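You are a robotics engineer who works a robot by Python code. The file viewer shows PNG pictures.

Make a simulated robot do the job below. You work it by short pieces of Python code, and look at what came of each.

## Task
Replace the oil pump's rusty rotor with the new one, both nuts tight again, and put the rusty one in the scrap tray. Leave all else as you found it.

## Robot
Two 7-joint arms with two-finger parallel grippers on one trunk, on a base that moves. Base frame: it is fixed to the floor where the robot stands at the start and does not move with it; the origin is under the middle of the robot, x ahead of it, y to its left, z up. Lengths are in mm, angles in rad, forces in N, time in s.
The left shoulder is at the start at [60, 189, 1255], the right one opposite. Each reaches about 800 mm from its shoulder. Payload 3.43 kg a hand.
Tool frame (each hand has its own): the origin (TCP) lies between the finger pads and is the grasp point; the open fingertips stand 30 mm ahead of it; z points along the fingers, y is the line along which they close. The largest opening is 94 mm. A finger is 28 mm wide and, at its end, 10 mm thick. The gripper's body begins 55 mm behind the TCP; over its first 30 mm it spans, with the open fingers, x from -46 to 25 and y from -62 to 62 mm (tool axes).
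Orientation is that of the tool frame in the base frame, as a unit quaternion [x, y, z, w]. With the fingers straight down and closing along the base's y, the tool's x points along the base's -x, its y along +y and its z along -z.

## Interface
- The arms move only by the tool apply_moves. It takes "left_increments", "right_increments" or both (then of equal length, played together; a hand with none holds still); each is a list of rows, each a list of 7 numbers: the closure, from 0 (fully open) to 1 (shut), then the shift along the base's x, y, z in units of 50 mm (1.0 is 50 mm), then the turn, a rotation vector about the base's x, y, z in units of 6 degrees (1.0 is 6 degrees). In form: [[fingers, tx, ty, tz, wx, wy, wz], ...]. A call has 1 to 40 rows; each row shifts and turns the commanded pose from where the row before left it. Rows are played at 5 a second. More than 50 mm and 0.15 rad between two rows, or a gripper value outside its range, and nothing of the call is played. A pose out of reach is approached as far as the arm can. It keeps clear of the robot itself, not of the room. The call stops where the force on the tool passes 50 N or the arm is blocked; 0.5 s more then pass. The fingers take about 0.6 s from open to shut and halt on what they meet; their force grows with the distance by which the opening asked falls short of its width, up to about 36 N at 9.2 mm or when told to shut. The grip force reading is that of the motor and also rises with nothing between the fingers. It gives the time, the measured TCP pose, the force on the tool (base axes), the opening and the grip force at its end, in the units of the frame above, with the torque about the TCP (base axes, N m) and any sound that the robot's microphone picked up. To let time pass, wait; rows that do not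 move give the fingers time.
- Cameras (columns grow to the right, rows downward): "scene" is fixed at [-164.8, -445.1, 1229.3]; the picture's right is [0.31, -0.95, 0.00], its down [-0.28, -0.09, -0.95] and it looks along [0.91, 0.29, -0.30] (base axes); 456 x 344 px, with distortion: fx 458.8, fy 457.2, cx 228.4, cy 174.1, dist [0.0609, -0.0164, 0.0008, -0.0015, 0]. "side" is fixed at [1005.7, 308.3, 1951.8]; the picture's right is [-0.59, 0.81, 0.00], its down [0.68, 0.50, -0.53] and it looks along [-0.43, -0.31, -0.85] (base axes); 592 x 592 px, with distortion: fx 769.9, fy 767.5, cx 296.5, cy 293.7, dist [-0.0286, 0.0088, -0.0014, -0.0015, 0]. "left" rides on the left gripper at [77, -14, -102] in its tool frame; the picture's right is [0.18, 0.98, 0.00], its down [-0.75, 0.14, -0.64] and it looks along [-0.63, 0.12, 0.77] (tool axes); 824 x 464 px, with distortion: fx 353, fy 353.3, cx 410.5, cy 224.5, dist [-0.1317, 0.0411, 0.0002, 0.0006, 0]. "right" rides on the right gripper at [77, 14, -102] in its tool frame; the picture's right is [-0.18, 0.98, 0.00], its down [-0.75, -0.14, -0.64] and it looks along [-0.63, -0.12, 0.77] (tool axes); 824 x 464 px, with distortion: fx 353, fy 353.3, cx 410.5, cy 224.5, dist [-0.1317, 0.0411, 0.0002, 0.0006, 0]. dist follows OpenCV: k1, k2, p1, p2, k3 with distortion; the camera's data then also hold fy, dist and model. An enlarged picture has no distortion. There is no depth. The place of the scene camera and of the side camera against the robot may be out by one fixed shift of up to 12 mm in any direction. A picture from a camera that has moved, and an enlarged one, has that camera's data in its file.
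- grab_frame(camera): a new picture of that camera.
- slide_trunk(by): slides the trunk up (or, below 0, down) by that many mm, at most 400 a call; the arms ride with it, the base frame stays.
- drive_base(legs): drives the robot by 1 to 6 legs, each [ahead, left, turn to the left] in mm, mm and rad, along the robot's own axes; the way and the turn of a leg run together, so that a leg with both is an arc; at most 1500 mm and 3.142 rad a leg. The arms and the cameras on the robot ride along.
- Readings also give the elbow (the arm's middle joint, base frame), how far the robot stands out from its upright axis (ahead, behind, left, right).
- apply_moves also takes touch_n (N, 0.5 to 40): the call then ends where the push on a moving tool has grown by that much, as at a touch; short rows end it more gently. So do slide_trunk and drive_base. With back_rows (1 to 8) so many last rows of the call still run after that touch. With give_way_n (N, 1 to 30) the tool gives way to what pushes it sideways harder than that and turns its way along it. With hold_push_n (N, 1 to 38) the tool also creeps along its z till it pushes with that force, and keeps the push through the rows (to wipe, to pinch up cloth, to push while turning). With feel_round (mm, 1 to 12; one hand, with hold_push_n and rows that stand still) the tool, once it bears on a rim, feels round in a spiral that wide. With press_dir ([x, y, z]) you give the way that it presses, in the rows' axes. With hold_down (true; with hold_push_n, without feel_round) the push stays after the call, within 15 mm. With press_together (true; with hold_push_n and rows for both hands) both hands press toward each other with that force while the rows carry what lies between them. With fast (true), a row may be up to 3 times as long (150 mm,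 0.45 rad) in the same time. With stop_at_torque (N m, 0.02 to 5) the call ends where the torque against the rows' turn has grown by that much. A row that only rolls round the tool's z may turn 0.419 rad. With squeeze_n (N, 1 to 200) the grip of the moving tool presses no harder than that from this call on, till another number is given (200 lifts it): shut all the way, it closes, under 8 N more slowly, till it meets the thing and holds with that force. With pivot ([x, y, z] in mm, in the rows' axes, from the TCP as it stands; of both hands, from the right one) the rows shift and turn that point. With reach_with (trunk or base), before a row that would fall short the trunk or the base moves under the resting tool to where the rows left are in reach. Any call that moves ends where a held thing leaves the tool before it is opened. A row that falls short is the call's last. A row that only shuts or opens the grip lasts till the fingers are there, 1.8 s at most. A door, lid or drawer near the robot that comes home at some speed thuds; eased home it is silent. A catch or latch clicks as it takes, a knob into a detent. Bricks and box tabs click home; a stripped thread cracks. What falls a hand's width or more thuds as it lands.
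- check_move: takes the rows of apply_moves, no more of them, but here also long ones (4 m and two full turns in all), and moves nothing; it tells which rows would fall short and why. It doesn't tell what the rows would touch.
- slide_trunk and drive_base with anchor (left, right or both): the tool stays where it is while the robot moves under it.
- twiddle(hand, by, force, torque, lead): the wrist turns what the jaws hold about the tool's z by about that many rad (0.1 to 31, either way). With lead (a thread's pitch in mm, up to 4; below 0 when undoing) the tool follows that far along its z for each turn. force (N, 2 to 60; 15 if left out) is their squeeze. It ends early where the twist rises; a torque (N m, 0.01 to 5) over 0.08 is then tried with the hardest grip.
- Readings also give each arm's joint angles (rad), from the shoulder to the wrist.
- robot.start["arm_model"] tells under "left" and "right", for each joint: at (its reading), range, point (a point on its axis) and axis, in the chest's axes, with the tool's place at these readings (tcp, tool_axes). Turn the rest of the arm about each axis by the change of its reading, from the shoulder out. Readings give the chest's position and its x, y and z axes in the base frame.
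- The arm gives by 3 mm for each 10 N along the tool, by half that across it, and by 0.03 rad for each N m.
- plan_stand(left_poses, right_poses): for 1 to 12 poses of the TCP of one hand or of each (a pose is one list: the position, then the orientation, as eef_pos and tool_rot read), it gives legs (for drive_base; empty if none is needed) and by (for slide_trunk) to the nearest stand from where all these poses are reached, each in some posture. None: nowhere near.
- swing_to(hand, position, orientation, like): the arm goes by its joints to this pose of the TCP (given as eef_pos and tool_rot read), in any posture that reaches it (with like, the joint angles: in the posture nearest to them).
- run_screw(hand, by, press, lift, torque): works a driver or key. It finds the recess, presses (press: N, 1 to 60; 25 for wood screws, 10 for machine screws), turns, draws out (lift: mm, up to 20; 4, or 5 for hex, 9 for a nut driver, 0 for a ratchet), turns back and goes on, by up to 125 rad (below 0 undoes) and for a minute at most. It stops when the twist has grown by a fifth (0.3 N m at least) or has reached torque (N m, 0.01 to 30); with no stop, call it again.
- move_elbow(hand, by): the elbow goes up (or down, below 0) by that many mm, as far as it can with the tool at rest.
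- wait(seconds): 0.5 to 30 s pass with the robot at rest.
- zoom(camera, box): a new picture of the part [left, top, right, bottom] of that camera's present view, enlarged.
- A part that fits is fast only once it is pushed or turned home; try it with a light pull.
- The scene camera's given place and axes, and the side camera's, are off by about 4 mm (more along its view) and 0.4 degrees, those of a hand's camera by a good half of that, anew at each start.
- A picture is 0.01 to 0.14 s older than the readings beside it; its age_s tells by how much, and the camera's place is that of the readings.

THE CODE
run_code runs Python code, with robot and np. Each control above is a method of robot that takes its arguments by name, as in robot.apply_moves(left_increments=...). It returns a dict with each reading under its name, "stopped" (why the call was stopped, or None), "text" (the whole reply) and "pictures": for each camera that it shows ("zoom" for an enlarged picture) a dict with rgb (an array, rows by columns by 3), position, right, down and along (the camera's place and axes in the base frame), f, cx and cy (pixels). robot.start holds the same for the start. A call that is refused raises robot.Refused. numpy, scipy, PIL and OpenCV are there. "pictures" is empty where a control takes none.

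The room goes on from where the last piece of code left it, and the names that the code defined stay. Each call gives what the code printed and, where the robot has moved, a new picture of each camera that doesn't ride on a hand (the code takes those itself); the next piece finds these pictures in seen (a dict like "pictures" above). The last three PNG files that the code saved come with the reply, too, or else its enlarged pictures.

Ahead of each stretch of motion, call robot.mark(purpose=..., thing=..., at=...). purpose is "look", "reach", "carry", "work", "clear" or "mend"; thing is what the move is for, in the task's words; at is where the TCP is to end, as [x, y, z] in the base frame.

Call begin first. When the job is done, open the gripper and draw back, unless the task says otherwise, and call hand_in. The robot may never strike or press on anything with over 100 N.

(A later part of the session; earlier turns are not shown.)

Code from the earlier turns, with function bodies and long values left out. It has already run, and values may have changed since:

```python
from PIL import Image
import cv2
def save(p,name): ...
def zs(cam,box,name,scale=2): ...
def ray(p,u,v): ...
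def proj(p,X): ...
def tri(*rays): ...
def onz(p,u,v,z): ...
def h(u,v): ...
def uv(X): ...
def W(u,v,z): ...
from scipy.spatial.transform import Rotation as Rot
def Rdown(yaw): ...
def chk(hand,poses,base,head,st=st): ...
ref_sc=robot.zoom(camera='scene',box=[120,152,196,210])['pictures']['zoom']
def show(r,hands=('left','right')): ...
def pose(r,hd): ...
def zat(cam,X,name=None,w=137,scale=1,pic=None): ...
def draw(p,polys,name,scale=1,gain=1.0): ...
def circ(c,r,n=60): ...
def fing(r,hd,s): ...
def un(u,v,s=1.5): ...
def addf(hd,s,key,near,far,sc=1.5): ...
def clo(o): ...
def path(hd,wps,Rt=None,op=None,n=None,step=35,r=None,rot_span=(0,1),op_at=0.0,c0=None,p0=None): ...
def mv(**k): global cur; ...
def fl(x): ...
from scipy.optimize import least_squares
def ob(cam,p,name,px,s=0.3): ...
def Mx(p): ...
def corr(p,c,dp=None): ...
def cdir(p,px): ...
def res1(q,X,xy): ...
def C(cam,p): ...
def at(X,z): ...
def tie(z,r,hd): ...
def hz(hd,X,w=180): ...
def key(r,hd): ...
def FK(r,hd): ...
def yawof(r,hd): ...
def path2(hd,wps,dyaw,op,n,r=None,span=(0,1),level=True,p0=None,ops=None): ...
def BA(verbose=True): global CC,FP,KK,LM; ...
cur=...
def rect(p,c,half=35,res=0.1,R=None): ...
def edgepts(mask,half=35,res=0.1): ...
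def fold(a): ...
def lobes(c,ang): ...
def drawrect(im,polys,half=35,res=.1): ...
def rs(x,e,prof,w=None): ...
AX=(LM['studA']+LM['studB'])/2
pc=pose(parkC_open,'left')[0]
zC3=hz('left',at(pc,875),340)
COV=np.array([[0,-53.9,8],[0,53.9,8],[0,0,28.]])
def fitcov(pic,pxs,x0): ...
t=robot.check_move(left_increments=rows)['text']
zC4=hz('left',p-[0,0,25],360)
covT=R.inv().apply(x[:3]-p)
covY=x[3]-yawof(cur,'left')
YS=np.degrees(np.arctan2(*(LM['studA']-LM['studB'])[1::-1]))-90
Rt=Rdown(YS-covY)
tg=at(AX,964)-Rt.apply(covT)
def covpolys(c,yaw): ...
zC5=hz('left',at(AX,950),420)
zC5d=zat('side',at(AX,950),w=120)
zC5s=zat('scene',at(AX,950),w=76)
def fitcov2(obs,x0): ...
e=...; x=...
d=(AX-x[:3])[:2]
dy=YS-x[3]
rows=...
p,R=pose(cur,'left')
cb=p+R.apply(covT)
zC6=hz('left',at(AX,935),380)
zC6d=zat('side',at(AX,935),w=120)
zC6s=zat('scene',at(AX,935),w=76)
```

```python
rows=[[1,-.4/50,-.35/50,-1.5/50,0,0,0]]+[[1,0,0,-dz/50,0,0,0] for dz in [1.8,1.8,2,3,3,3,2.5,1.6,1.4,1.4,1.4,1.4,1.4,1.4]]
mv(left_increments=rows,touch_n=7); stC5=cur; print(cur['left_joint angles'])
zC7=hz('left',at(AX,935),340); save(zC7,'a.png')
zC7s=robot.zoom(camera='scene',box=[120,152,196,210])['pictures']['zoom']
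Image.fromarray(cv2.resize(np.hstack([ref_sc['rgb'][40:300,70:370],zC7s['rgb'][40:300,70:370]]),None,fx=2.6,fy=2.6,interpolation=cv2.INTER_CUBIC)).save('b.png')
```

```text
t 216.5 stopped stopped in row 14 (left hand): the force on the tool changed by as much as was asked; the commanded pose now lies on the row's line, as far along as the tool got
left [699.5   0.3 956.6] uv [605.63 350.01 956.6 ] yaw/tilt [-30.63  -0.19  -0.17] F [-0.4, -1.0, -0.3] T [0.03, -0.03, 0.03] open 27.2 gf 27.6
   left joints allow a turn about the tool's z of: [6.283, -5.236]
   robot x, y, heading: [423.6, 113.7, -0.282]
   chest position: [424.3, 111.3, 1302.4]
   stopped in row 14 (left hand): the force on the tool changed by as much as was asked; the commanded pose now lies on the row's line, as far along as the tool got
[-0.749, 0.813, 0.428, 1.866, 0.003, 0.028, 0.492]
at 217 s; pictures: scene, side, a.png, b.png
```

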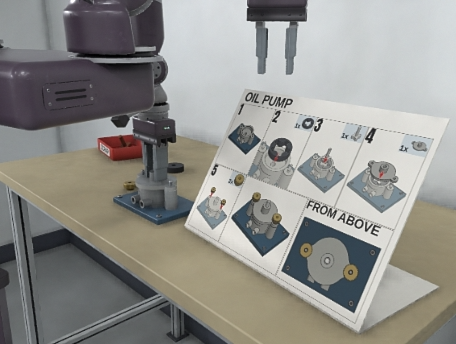

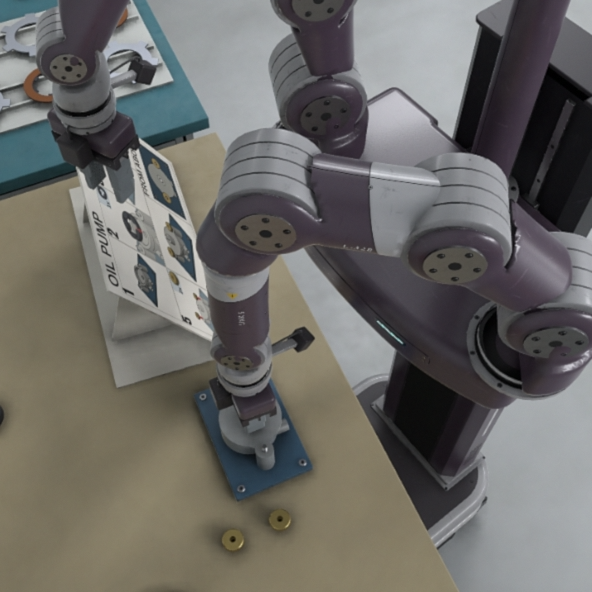

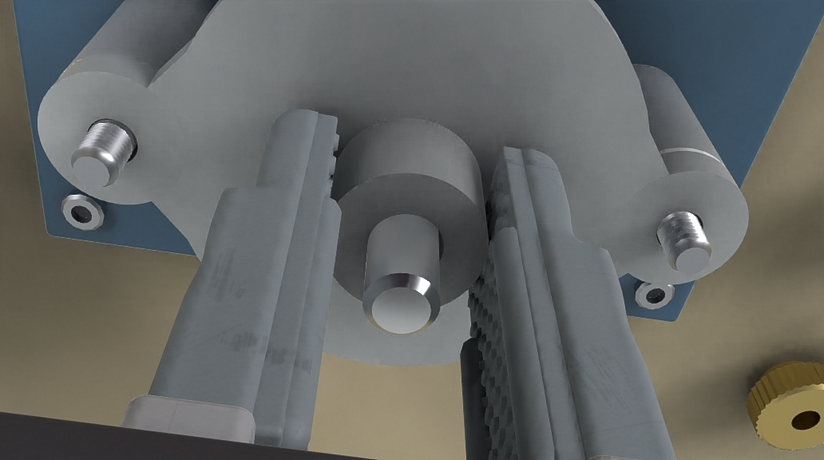

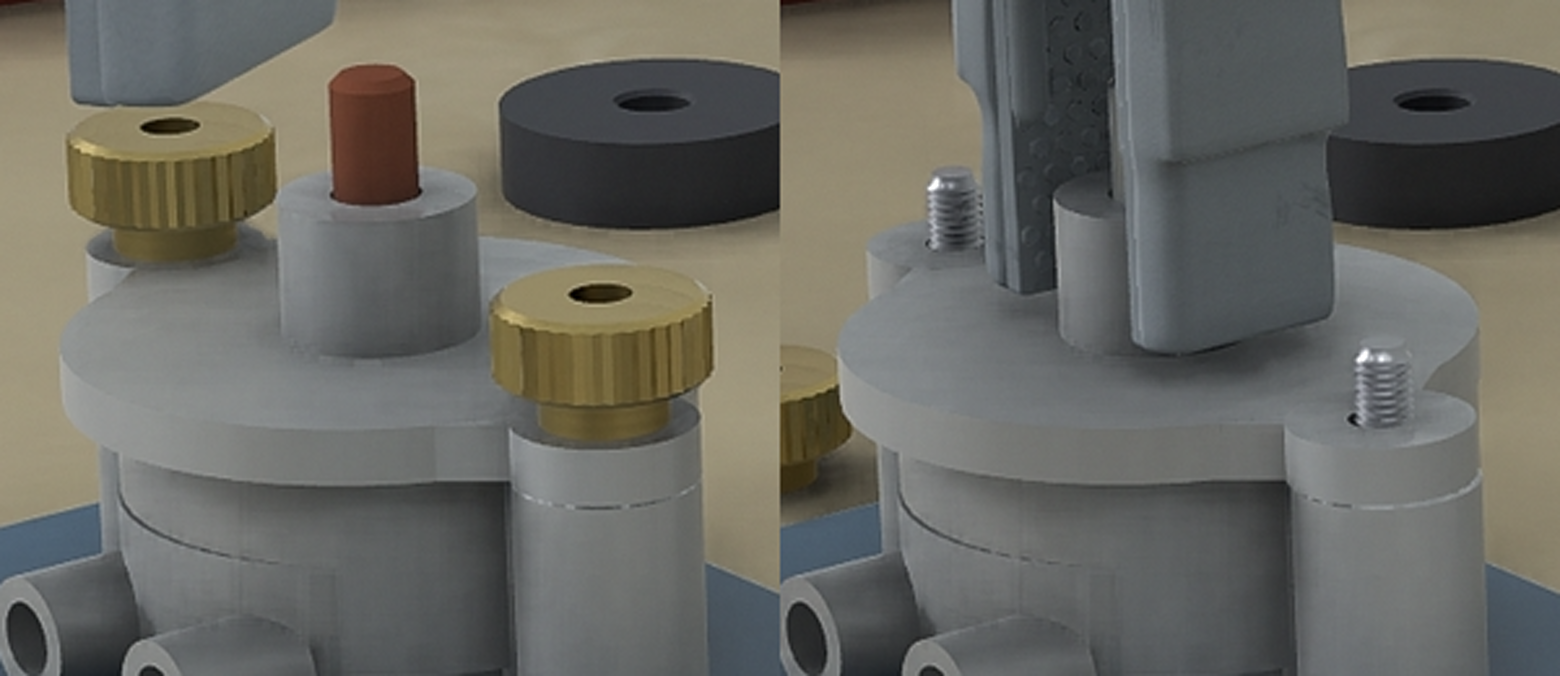

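```python
p=pose(cur,'left')[0]; pb=LM['parkB']
robot.mark(purpose='clear',thing='pump cover',at=fl(p))
mv(left_increments=[[clo(40),0,0,0,0,0,0]])
rows=path('left',[at(p,985),W(625,368,1003),W(668,450,985),W(688,488,945),at(pb,915)],Rdown(28),40,n=16,rot_span=(.12,1))
print(np.abs(np.array(rows)).max(0)); print(np.array([uv(x) for x in p+np.cumsum(np.array(rows)[:,1:4]*50,0)]))
t=robot.check_move(left_increments=rows)['text'];print(t); assert 'every row' in t
```

```text
t 217.1 stopped None
left [699.5   0.  956.8] uv [605.78 349.75 956.8 ] yaw/tilt [-30.63  -0.08  -0.14] F [-0.3, -0.7, -0.1] T [0.0, 0.01, -0.02] open 40.6 gf 0.0
   left joints allow a turn about the tool's z of: [6.283, -5.236]
   robot x, y, heading: [423.6, 113.7, -0.282]
   chest position: [424.3, 111.7, 1302.5]
[0.57 0.39 0.28 0.3  0.   0.   1.04]
[[ 605.63  350.01  959.86]
 [ 605.61  350.05  968.58]
 [ 605.54  350.18  980.26]
 [ 608.6   353.1   992.28]
 [ 622.44  365.78 1002.41]
 [ 634.12  380.49 1002.05]
 [ 644.89  400.05  999.09]
 [ 654.81  421.87  994.16]
 [ 663.95  442.37  987.87]
 [ 672.68  459.55  979.74]
 [ 680.96  475.64  966.18]
 [ 686.51  486.06  951.24]
 [ 688.79  489.59  937.93]
 [ 689.93  491.14  926.03]
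 [ 690.29  491.62  917.78]
 [ 690.32  491.66  914.8 ]]
every row is in reach
at 217 s; pictures: scene, side
```

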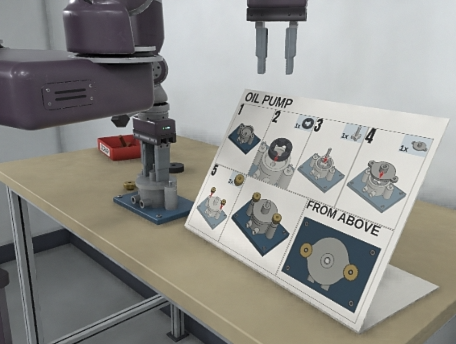

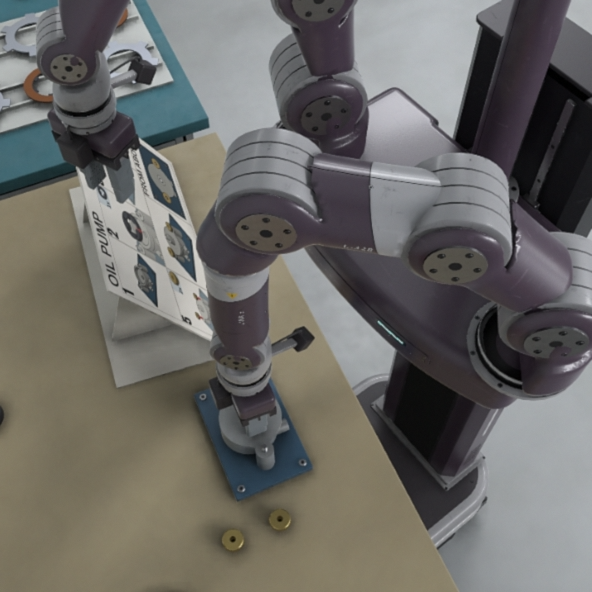

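```python
robot.mark(purpose='reach',thing='second nut',at=fl(at(pb,893.3)))
mv(left_increments=rows); print(cur['left_joint angles']); stB1=cur
def nutpos(zc,name='a.png',w=200):
    """bore centre of a nut's top face seen by the left camera, on the plane z=zc, and the bore's radius there"""
    p,R=pose(cur,'left'); c=at(p,zc); z=hz('left',c,w); q=C('left',z)
    im=rect(q,c,half=10,res=.05); g=cv2.GaussianBlur(im.astype(float).mean(2),(0,0),1.5)
    from scipy.ndimage import map_coordinates
    a=np.linspace(0,2*np.pi,90,endpoint=False)
    def score(x):
        def s(r): return map_coordinates(g,[(10-(x[1]+r*np.sin(a)))/.05,(x[0]+r*np.cos(a)+10)/.05],order=1)
        return -np.mean(np.clip(s(x[2]+.15)-s(x[2]-.15),-5,15))
    from scipy.optimize import minimize
    x0=min(([x,y,4.35] for x in np.arange(-3.6,3.7,.2) for y in np.arange(-3.6,3.7,.2)),key=score)
    x=minimize(score,x0,method='Nelder-Mead',options=dict(initial_simplex=np.array(x0)+np.vstack([np.zeros(3),np.eye(3)*.1]))).x
    c2=c+[x[0],x[1],0]; draw(q,[circ(c2,x[2]),circ(c2,13.6),circ(p+R.apply([0,0,p[2]-zc]),1)],name,1.2)
    print('nut',c2,'off',x[:2],'r',x[2],'score',score(x)); return c2
c=nutpos(877.3)
```

```text
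t 220.7 stopped None
left [843.5  81.5 914.6] uv [689.74 492.33 914.6 ] yaw/tilt [27.91 -0.25  0.42] F [0.3, 0.6, -0.6] T [-0.01, -0.01, -0.01] open 40.6 gf 0.0
   left joints allow a turn about the tool's z of: [4.014, -1.92]
   robot x, y, heading: [423.6, 113.7, -0.282]
   chest position: [425.9, 111.1, 1304.1]
[-0.291, 1.002, 0.386, 1.625, -0.063, 0.129, 1.122]
nut [844.1  81.3 877.3] off [ 0.6 -0.2] r 4.35 score -15.0
at 221 s; pictures: scene, side, a.png
```

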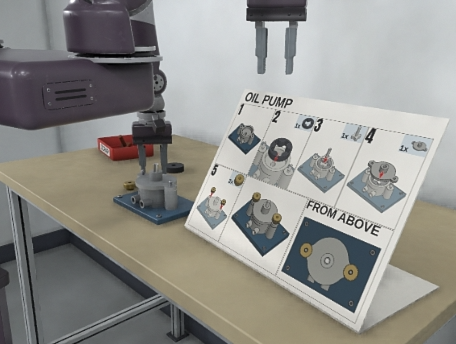

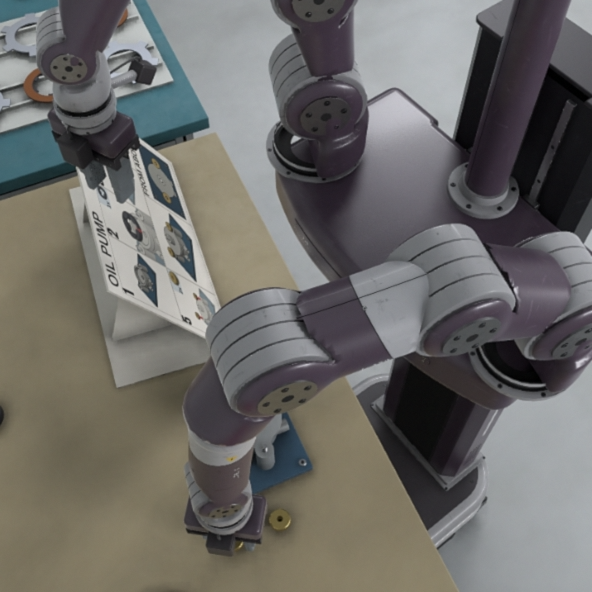

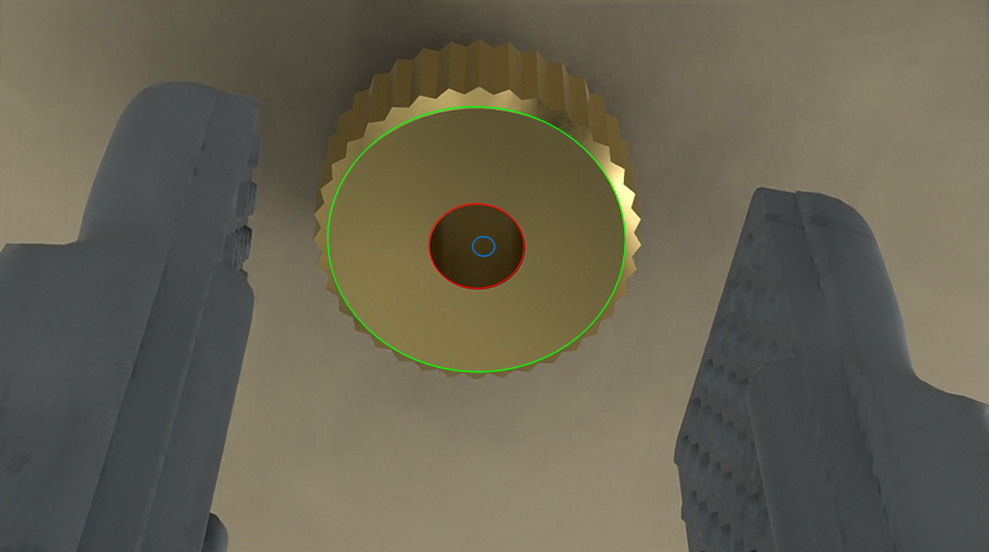

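```python
mv(left_increments=path('left',[at(c,893.8)],Rdown(28),40,n=3)+[[1,0,0,0,0,0,0]],squeeze_n=20); stB2=cur
assert 27<cur['left_opening']<31 and not cur['stopped']
c=nutpos(877.3,'c.png'); p,R=pose(cur,'left'); nutT=R.inv().apply(c-p); print(nutT)
SB=LM['studB'];SA=LM['studA']
tg=at(SB,932.6+4+18)-Rdown(28).apply(nutT); assert np.linalg.norm(tg-at(SB,971))<3
rows=path('left',[at(p,925),W(680,465,965),W(655,385,998),W(618,310,998),at(tg,984),tg],Rdown(28),0,n=16)
print(np.array([uv(x) for x in p+np.cumsum(np.array(rows)[:,1:4]*50,0)]))
t=robot.check_move(left_increments=rows)['text'];print(t); assert 'every row' in t
robot.mark(purpose='carry',thing='second nut',at=fl(at(SB,962)))
mv(left_increments=rows); stB3=cur; print(cur['left_joint angles'])
def nutview(Sx):
    p,R=pose(cur,'left'); zt=(p+R.apply(nutT))[2]; print('nut by reading',p+R.apply(nutT))
    P=[circ(at(Sx,zt),4.35),circ(at(Sx,zt-18),9.2),circ(at(Sx,zt),13.6),circ(at(Sx,921.8),13)]
    a=hz('left',at(Sx,935),300); draw(C('left',a),P+[circ(LM['s2'],2.3),circ(LM['s3'],2.3),circ(LM['shaft'],4.5)],'a.png',1.5)
    b=zat('side',at(Sx,940),w=99); draw(C('side',b),P,'b.png',2,1.3)
    c=zat('scene',at(Sx,940),w=76); draw(C('scene',c),P,'c.png',3); return a,b,c
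vB=nutview(SB)
```

```text
t 222.8 stopped None
left [844.6  80.4 893.8] uv [691.25 491.93 893.8 ] yaw/tilt [27.88  0.25 -0.42] F [0.1, -0.4, -0.7] T [-0.02, 0.02, 0.02] open 28.8 gf 17.8
   left joints allow a turn about the tool's z of: [4.014, -1.92]
   robot x, y, heading: [423.6, 113.7, -0.282]
   chest position: [426.1, 111.2, 1304.1]
nut [844.   80.  877.3] off [-0.6 -0.4] r 4.35 score -15.0
[ 0.6 -0.  16.5]
[[691.25 491.93 897.28]
 [691.25 491.93 906.88]
 [691.25 491.93 920.9 ]
 [689.76 488.53 937.85]
 [683.85 474.63 956.36]
 [677.28 457.22 970.76]
 [670.75 434.98 983.9 ]
 [663.38 409.26 994.15]
 [654.62 384.05 998.  ]
 [644.34 359.4  998.  ]
 [633.42 336.06 998.  ]
 [622.93 317.3  998.  ]
 [612.76 303.42 995.03]
 [606.85 296.59 983.64]
 [606.85 296.59 974.74]
 [606.85 296.59 971.1 ]]
every row is in reach
t 226.3 stopped None
left [673.3 -47.2 969.8] uv [606.69 295.77 969.8 ] yaw/tilt [28.38  0.08  0.33] F [-0.3, 0.2, -0.2] T [-0.02, 0.0, 0.02] open 28.8 gf 17.7
   left joints allow a turn about the tool's z of: [4.712, -1.222]
   robot x, y, heading: [423.6, 113.7, -0.282]
   chest position: [425.8, 111.9, 1302.7]
[-0.885, 0.81, 0.393, 1.778, -0.003, 0.162, 1.665]
nut by reading [672.75 -47.39 953.29]
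at 226 s; pictures: scene, side, a.png, b.png, c.png
```

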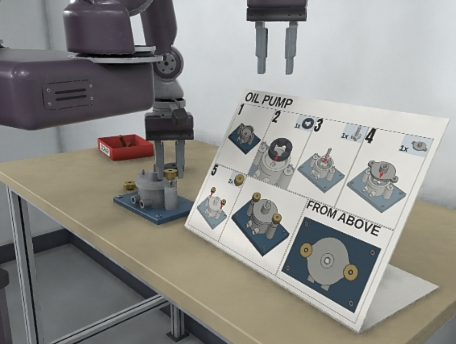

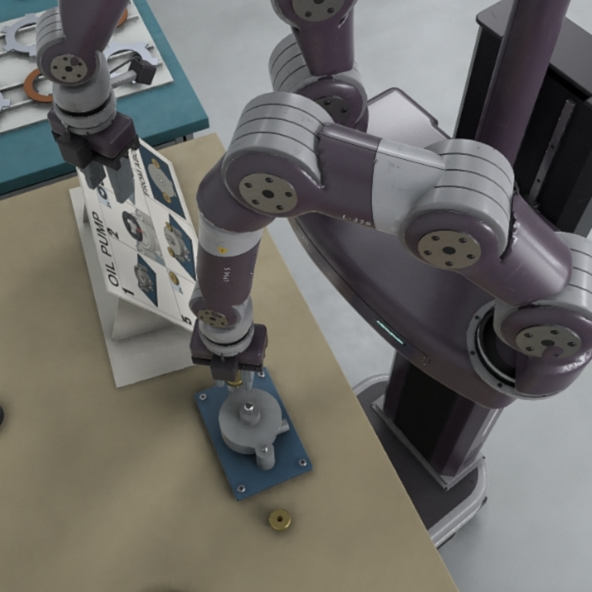

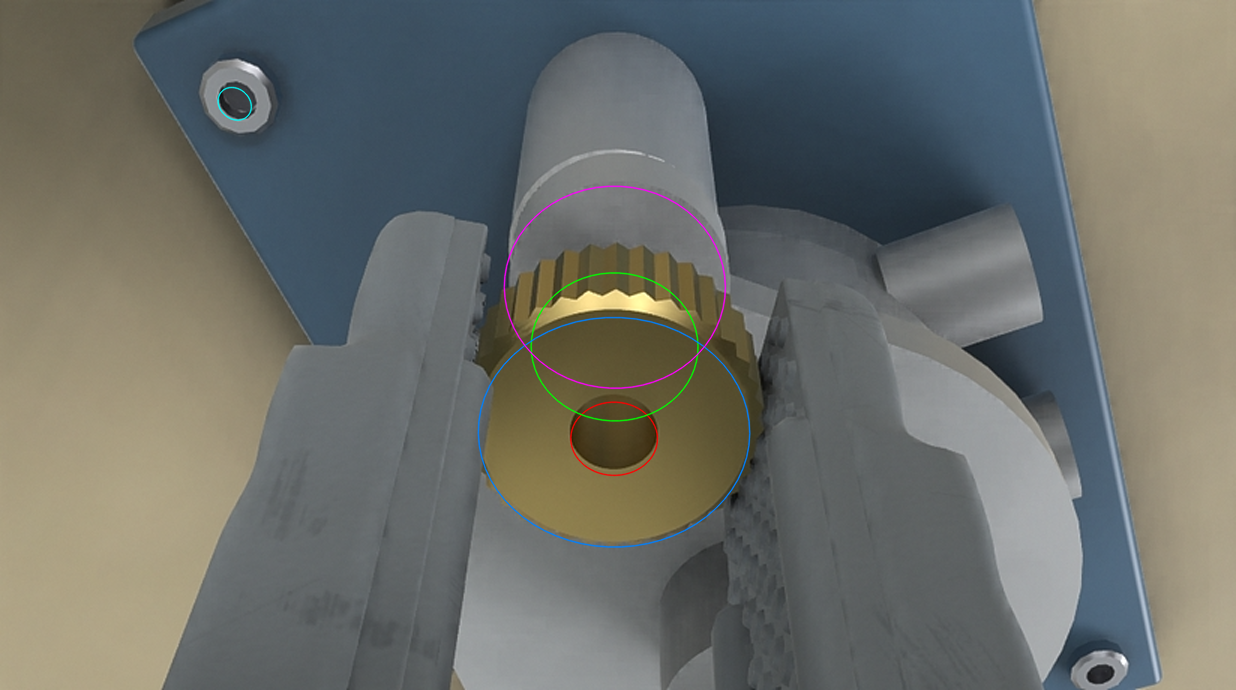

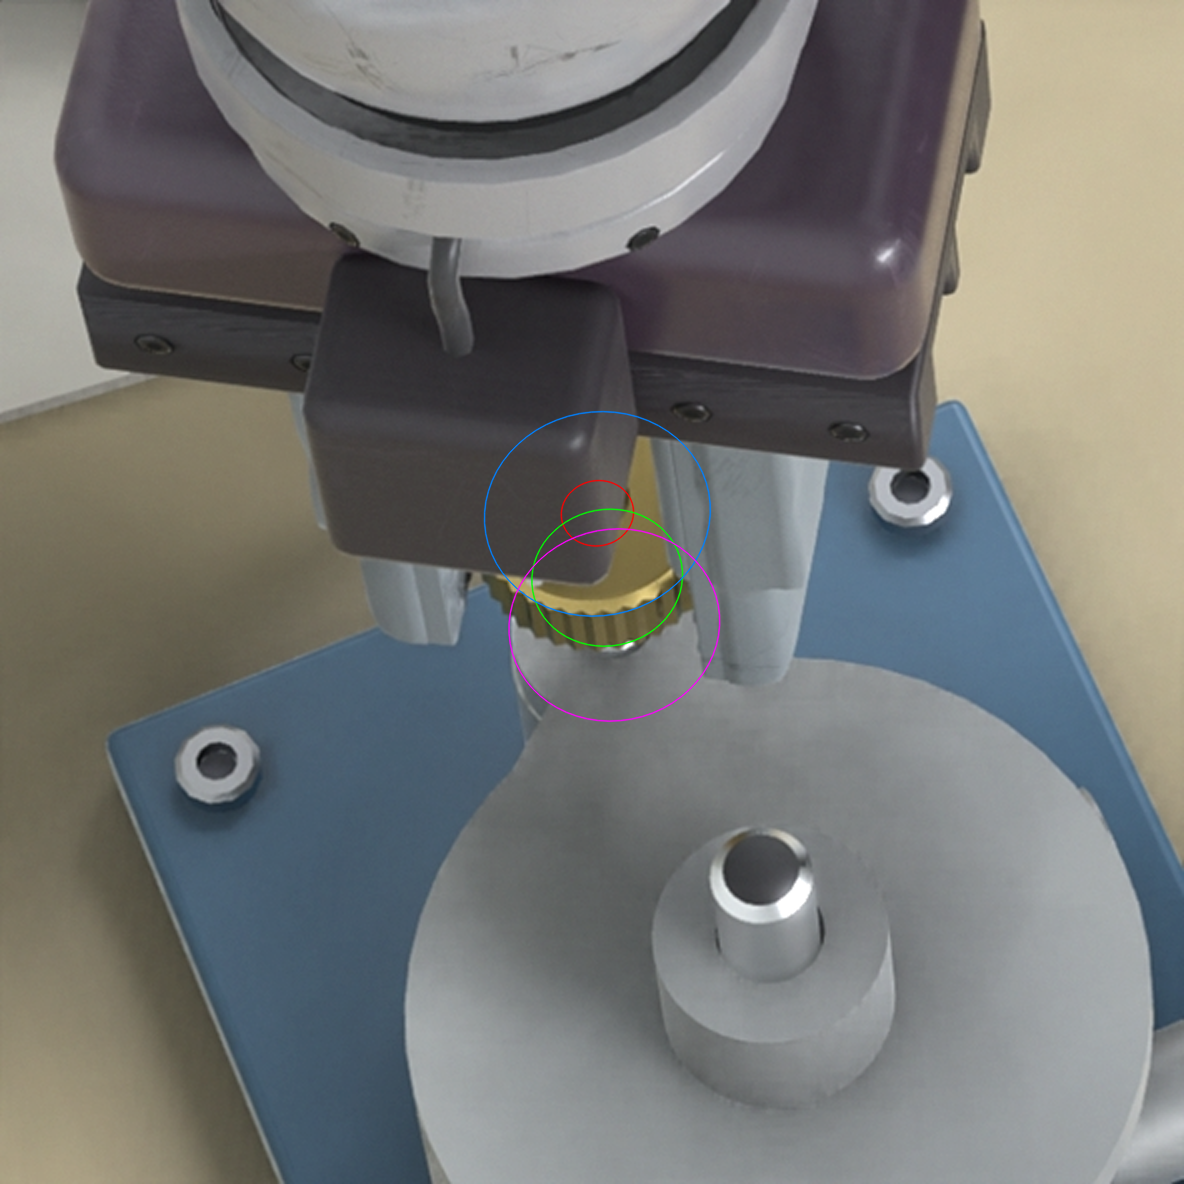

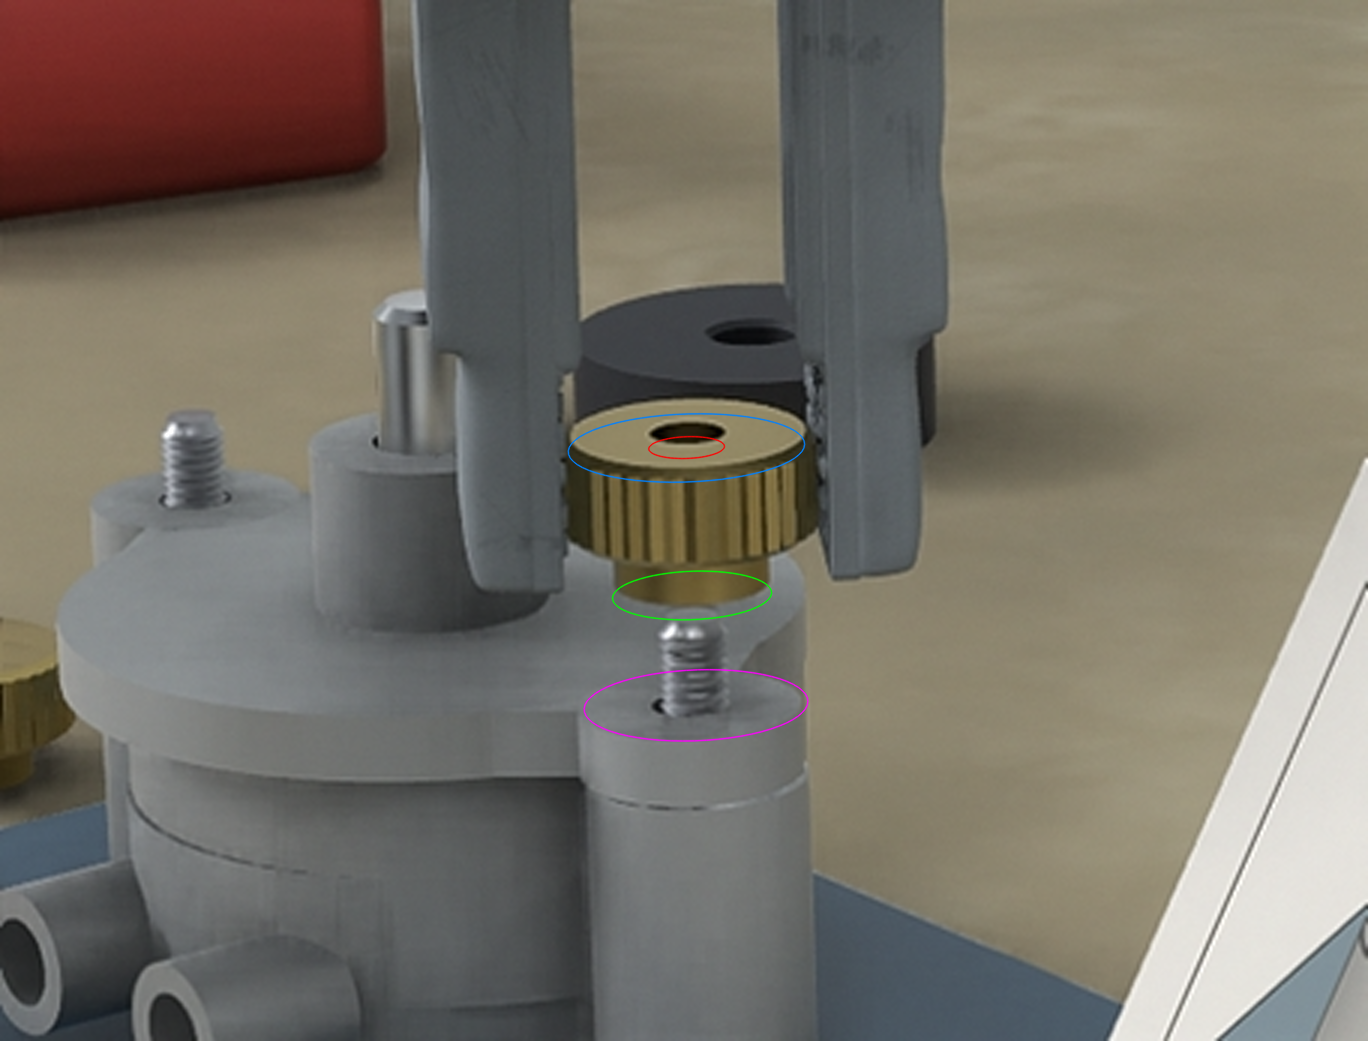

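```python
rows=[[1,.85/50,.5/50,-1.5/50,0,0,0]]+[[1,0,0,-1.2/50,0,0,0]]*12
mv(left_increments=rows,touch_n=3); stB4=cur
vB=nutview(SB)
```

```text
t 228.7 stopped stopped in row 9 (left hand): the force on the tool changed by as much as was asked; the commanded pose now lies on the row's line, as far along as the tool got
left [673.8 -45.6 961.3] uv [606.33 297.41 961.3 ] yaw/tilt [28.38  0.08  0.33] F [-1.1, -0.1, 0.0] T [0.0, -0.01, -0.02] open 28.8 gf 17.3
   left joints allow a turn about the tool's z of: [4.712, -1.222]
   robot x, y, heading: [423.6, 113.7, -0.282]
   chest position: [425.4, 111.9, 1302.7]
   stopped in row 9 (left hand): the force on the tool changed by as much as was asked; the commanded pose now lies on the row's line, as far along as the tool got
nut by reading [673.25 -45.79 944.79]
at 229 s; pictures: scene, side, a.png, b.png, c.png
```

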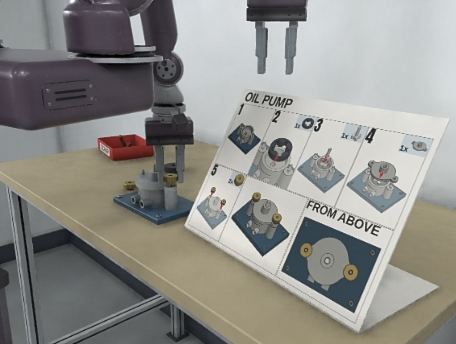

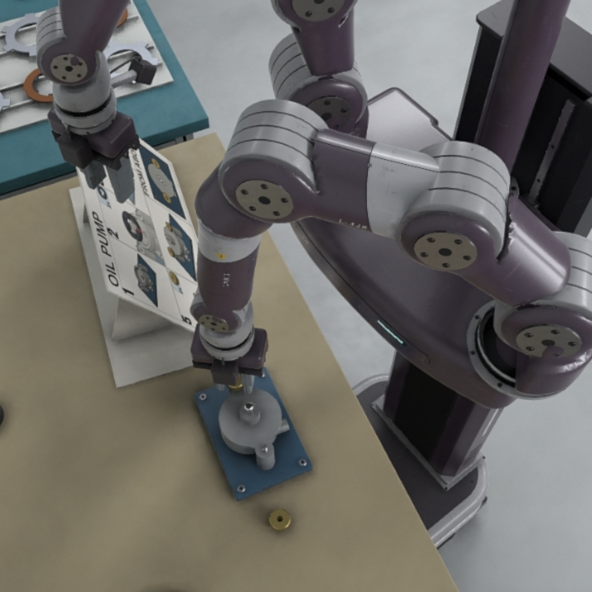

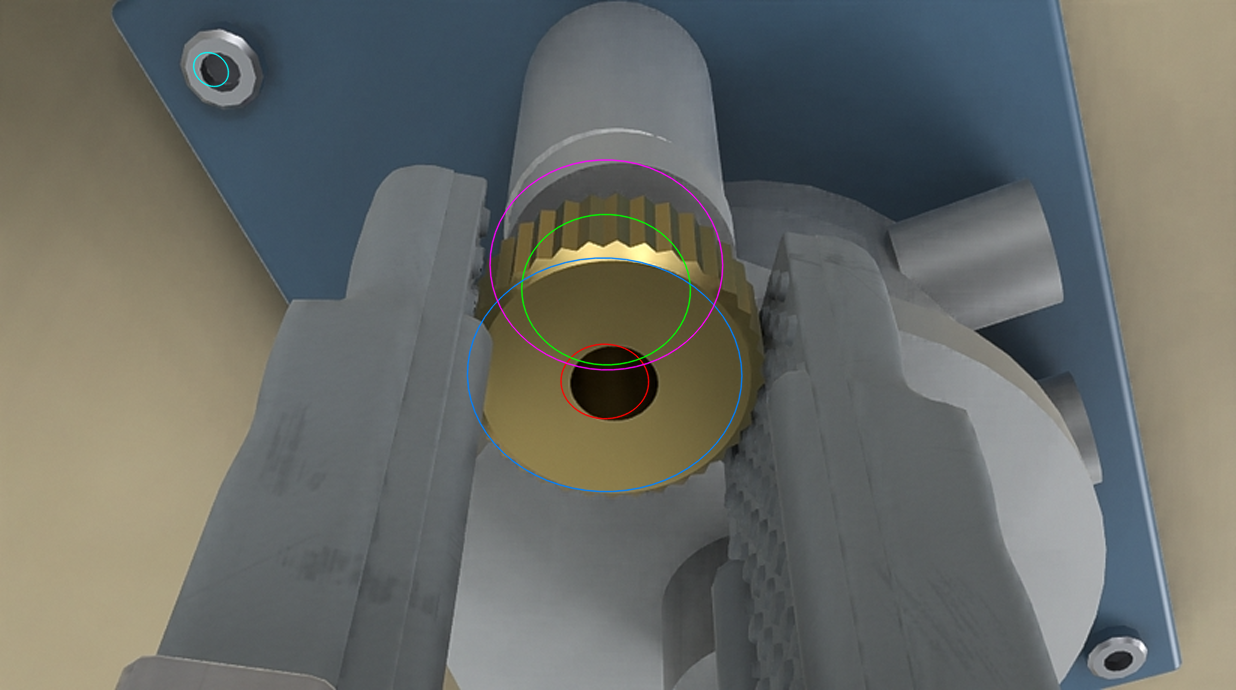

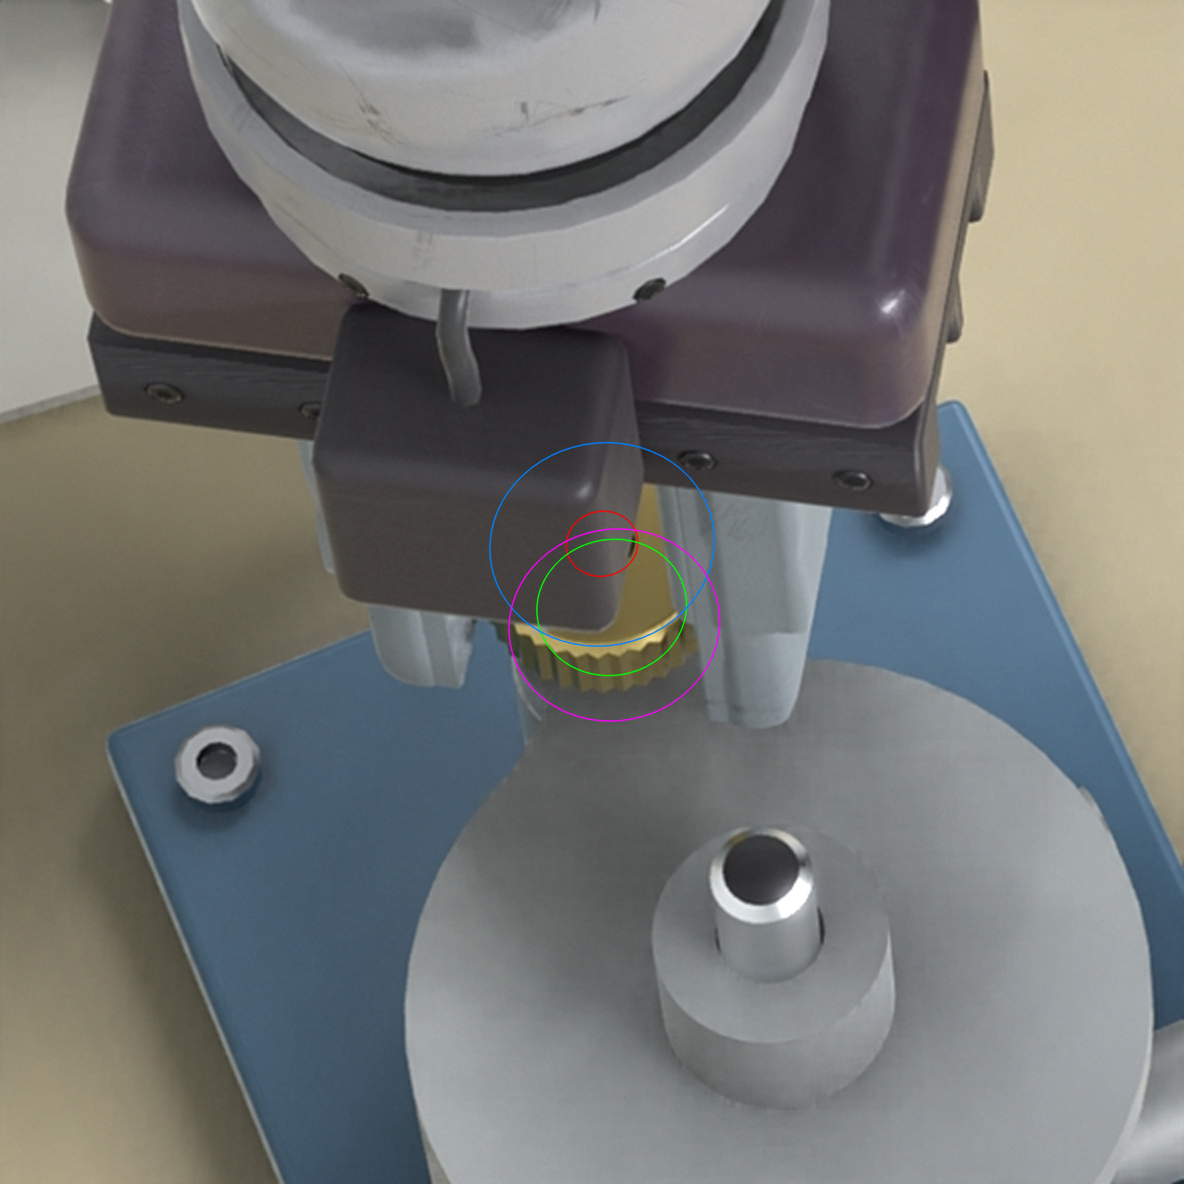

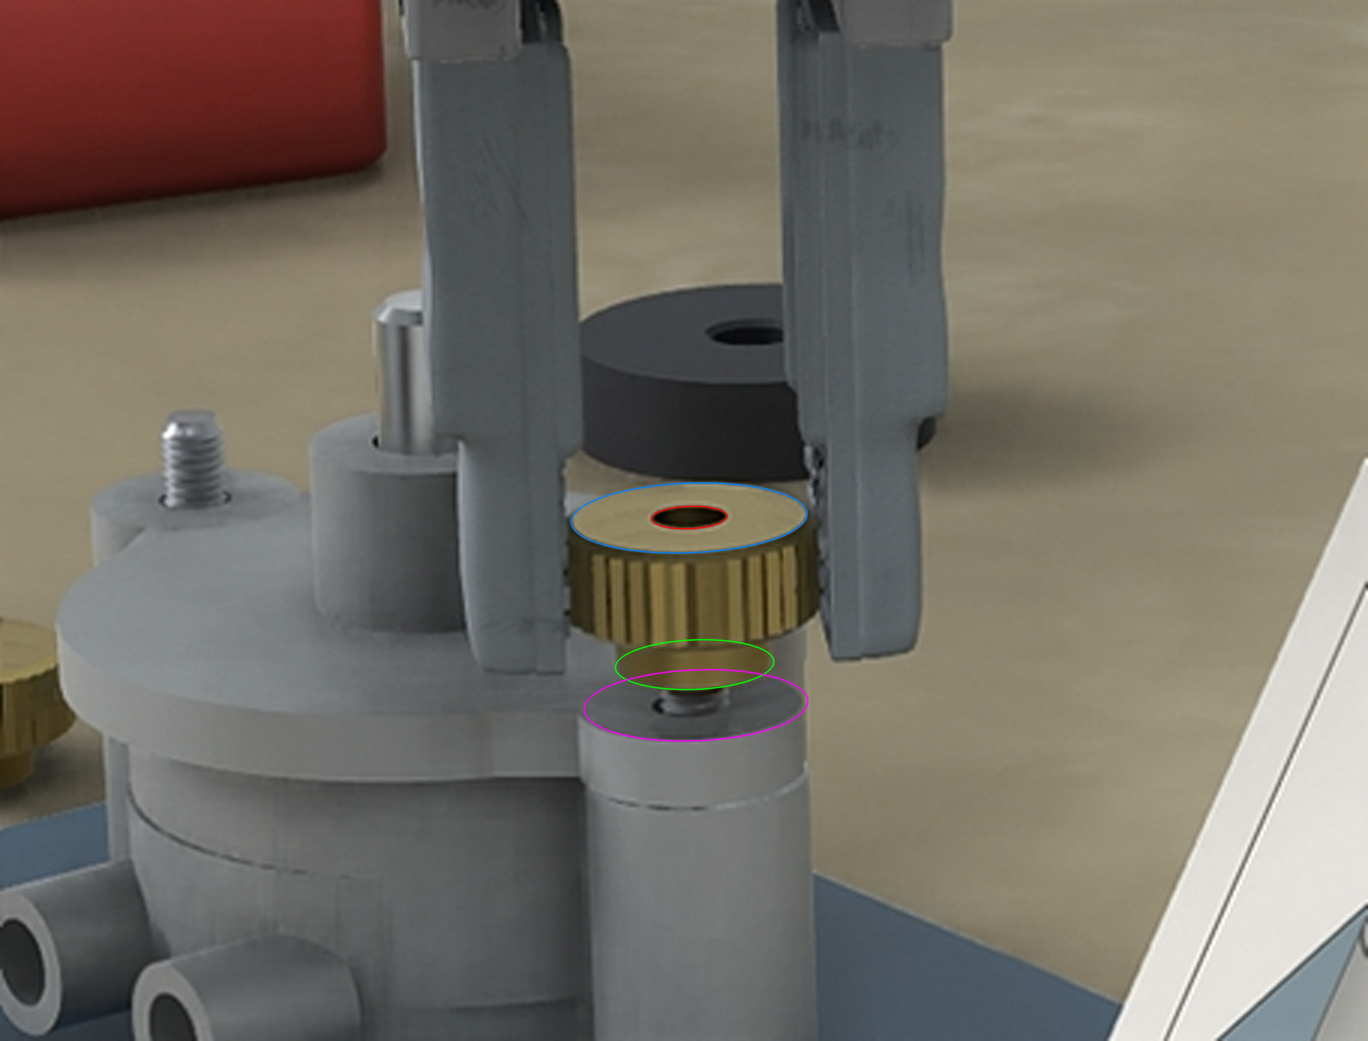

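```python
robot.mark(purpose='work',thing='second nut',at=fl(at(SB,956)))
cur=robot.twiddle(hand='left',by=31,force=18,torque=0.8,lead=1.25); print(cur['text'])
def cmp(name='b.png'):
    z=robot.zoom(camera='scene',box=[120,152,196,210])['pictures']['zoom']
    Image.fromarray(cv2.resize(np.hstack([ref_sc['rgb'][40:300,70:370],z['rgb'][40:300,70:370]]),None,fx=2.6,fy=2.6,interpolation=cv2.INTER_CUBIC)).save(name); return z
z=cmp(); a=hz('left',at(SB,938),220); draw(C('left',a),[circ(LM['nutB'],4.35),circ(SB,3)],'a.png',1.3); print(yawof(cur,'left'))
```

```text
t: 286.4
left_eef_pos: [675.4, -47.2, 956.8]
left_tool_rot: [0.981, -0.195, 0.001, -0.001]
left_ft_force: [0.2, 0.1, 0.3]
left_mean force: [-0.34, 0.21, -0.27]
left_wrist_torque: [0.01, -0.03, 0.0]
left_opening: 45.0
left_grasp_force: 0.0
left_joint angles: [-0.885, 0.784, 0.52, 1.676, -0.021, 0.159, -2.344]
left_elbow: [642.6, 23.0, 1424.9]
right_eef_pos: [627.9, -273.1, 1195.1]
right_tool_rot: [-0.055, 0.999, -0.002, 0.0]
right_ft_force: [0.1, -0.4, -0.2]
right_mean force: [-0.48, -0.28, 0.12]
right_wrist_torque: [0.01, 0.05, -0.03]
right_opening: 36.2
right_grasp_force: 0.0
right_joint angles: [0.473, 0.072, 0.213, 2.253, -0.002, 0.599, -0.864]
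right_elbow: [495.0, -147.8, 1606.6]
trunk travel left (down, up): [-875.0, 115.0]
robot x, y, heading: [423.6, 113.7, -0.282]
stands out: [389.0, 244.0, 280.0, 368.0]
chest position: [425.7, 111.9, 1302.7]
chest axes: [[0.9604, -0.2786, -0.001], [0.2786, 0.9604, 0.0013], [0.0006, -0.0015, 1.0]]
fingers rolled: 25.656
strokes: 10
stopped: it turns too hard, or the strokes slip, at about 0.46 N m
157.51505442807667
at 286 s; pictures: scene, side, b.png, a.png
```

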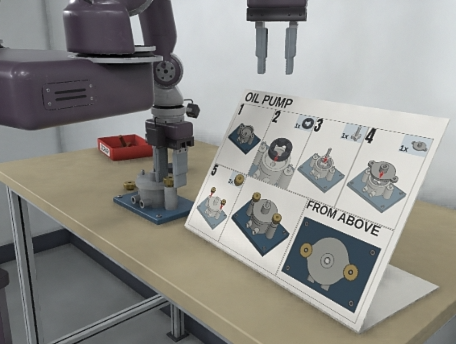

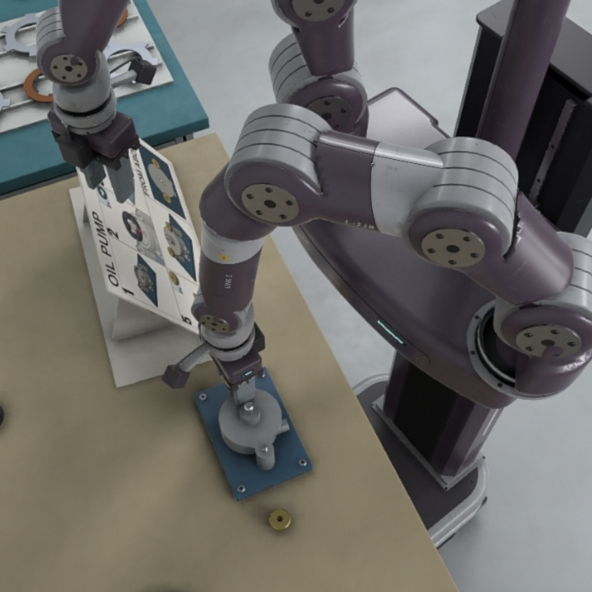

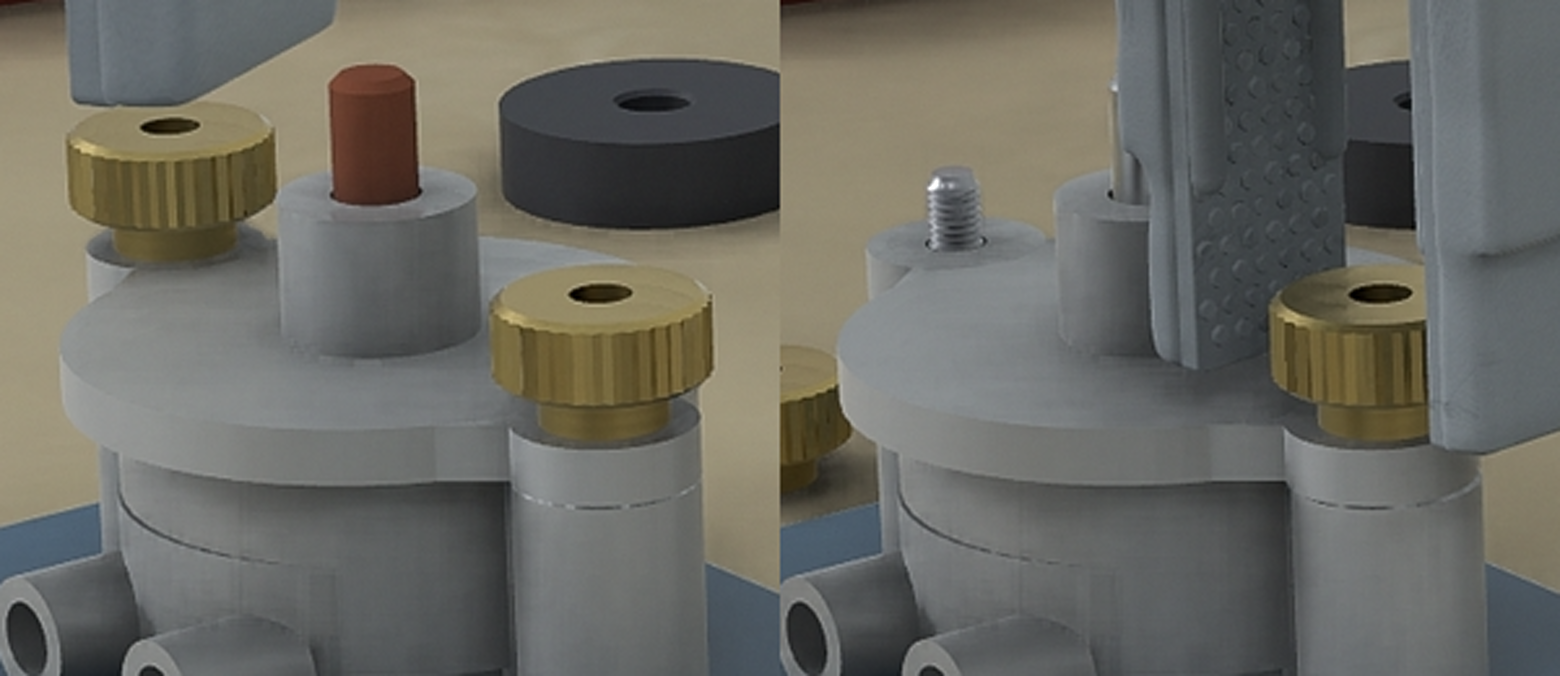

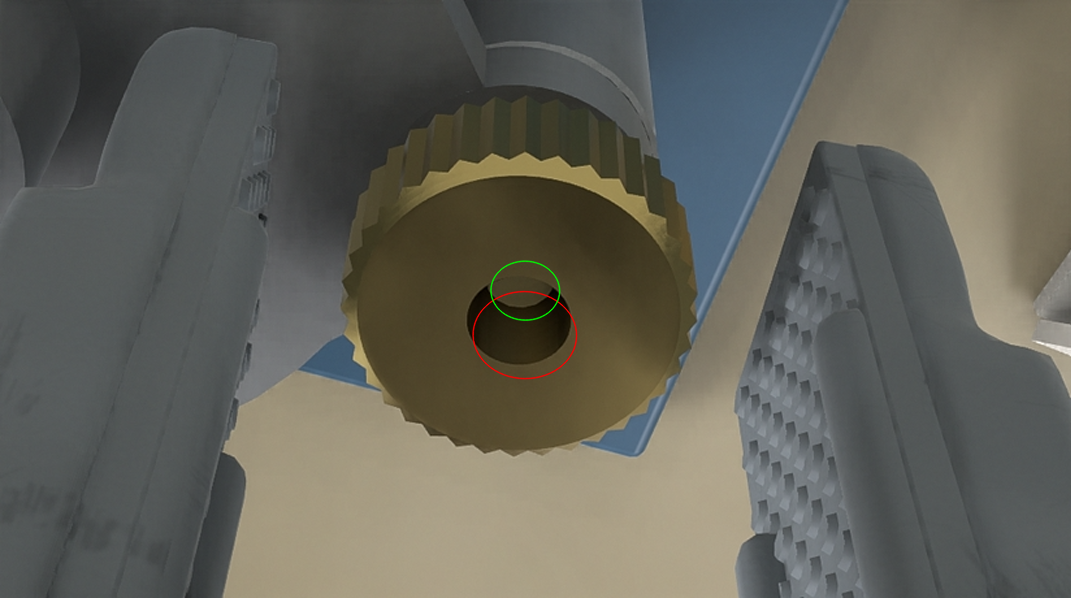

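```python
p=pose(cur,'left')[0]; pa=LM['parkA']
rows=path('left',[at(p,985),W(610,315,1004),W(614,400,1000),W(619,475,965),at(pa,935),at(pa,915)],Rdown(-152),40,n=17,rot_span=(.14,1),op_at=.15,c0=clo(45))
print(np.abs(np.array(rows)).max(0)); print(np.array([uv(x) for x in p+np.cumsum(np.array(rows)[:,1:4]*50,0)]))
t=robot.check_move(left_increments=rows)['text'];print(t); assert 'every row' in t
robot.mark(purpose='reach',thing='first nut',at=fl(at(pa,893.8)))
mv(left_increments=rows); print(cur['left_joint angles']); stA1=cur
z=cmp(); c=nutpos(877.3)
```

```text
[0.57 0.27 0.43 0.31 0.   0.   0.86]
[[ 608.51  296.82  959.92]
 [ 608.51  296.82  968.39]
 [ 608.51  296.82  980.31]
 [ 608.9   301.24  994.88]
 [ 610.18  317.59 1003.99]
 [ 611.22  337.17 1003.62]
 [ 612.23  361.15 1002.64]
 [ 613.31  386.59 1001.08]
 [ 614.62  410.56  998.4 ]
 [ 616.14  434.71  990.72]
 [ 617.62  456.4   979.47]
 [ 618.82  472.76  967.16]
 [ 619.81  484.69  953.02]
 [ 620.37  491.04  937.68]
 [ 620.38  491.23  925.85]
 [ 620.38  491.23  917.87]
 [ 620.38  491.23  915.  ]]
every row is in reach
t 290.2 stopped None
left [781.2 115.  914.3] uv [619.04 490.19 914.3 ] yaw/tilt [-152.12    0.03    0.11] F [0.2, -0.1, 0.2] T [-0.04, -0.04, 0.01] open 39.5 gf 0.1
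   left joints allow a turn about the tool's z of: [3.665, -6.283]
   robot x, y, heading: [423.6, 113.7, -0.282]
   chest position: [425.8, 113.7, 1299.8]
[-0.3, 0.66, 0.92, 1.545, -0.073, 0.017, -1.998]
nut [782.4 115.  877.3] off [1.2 0. ] r 4.35 score -15.0
at 290 s; pictures: scene, side, b.png, a.png
```

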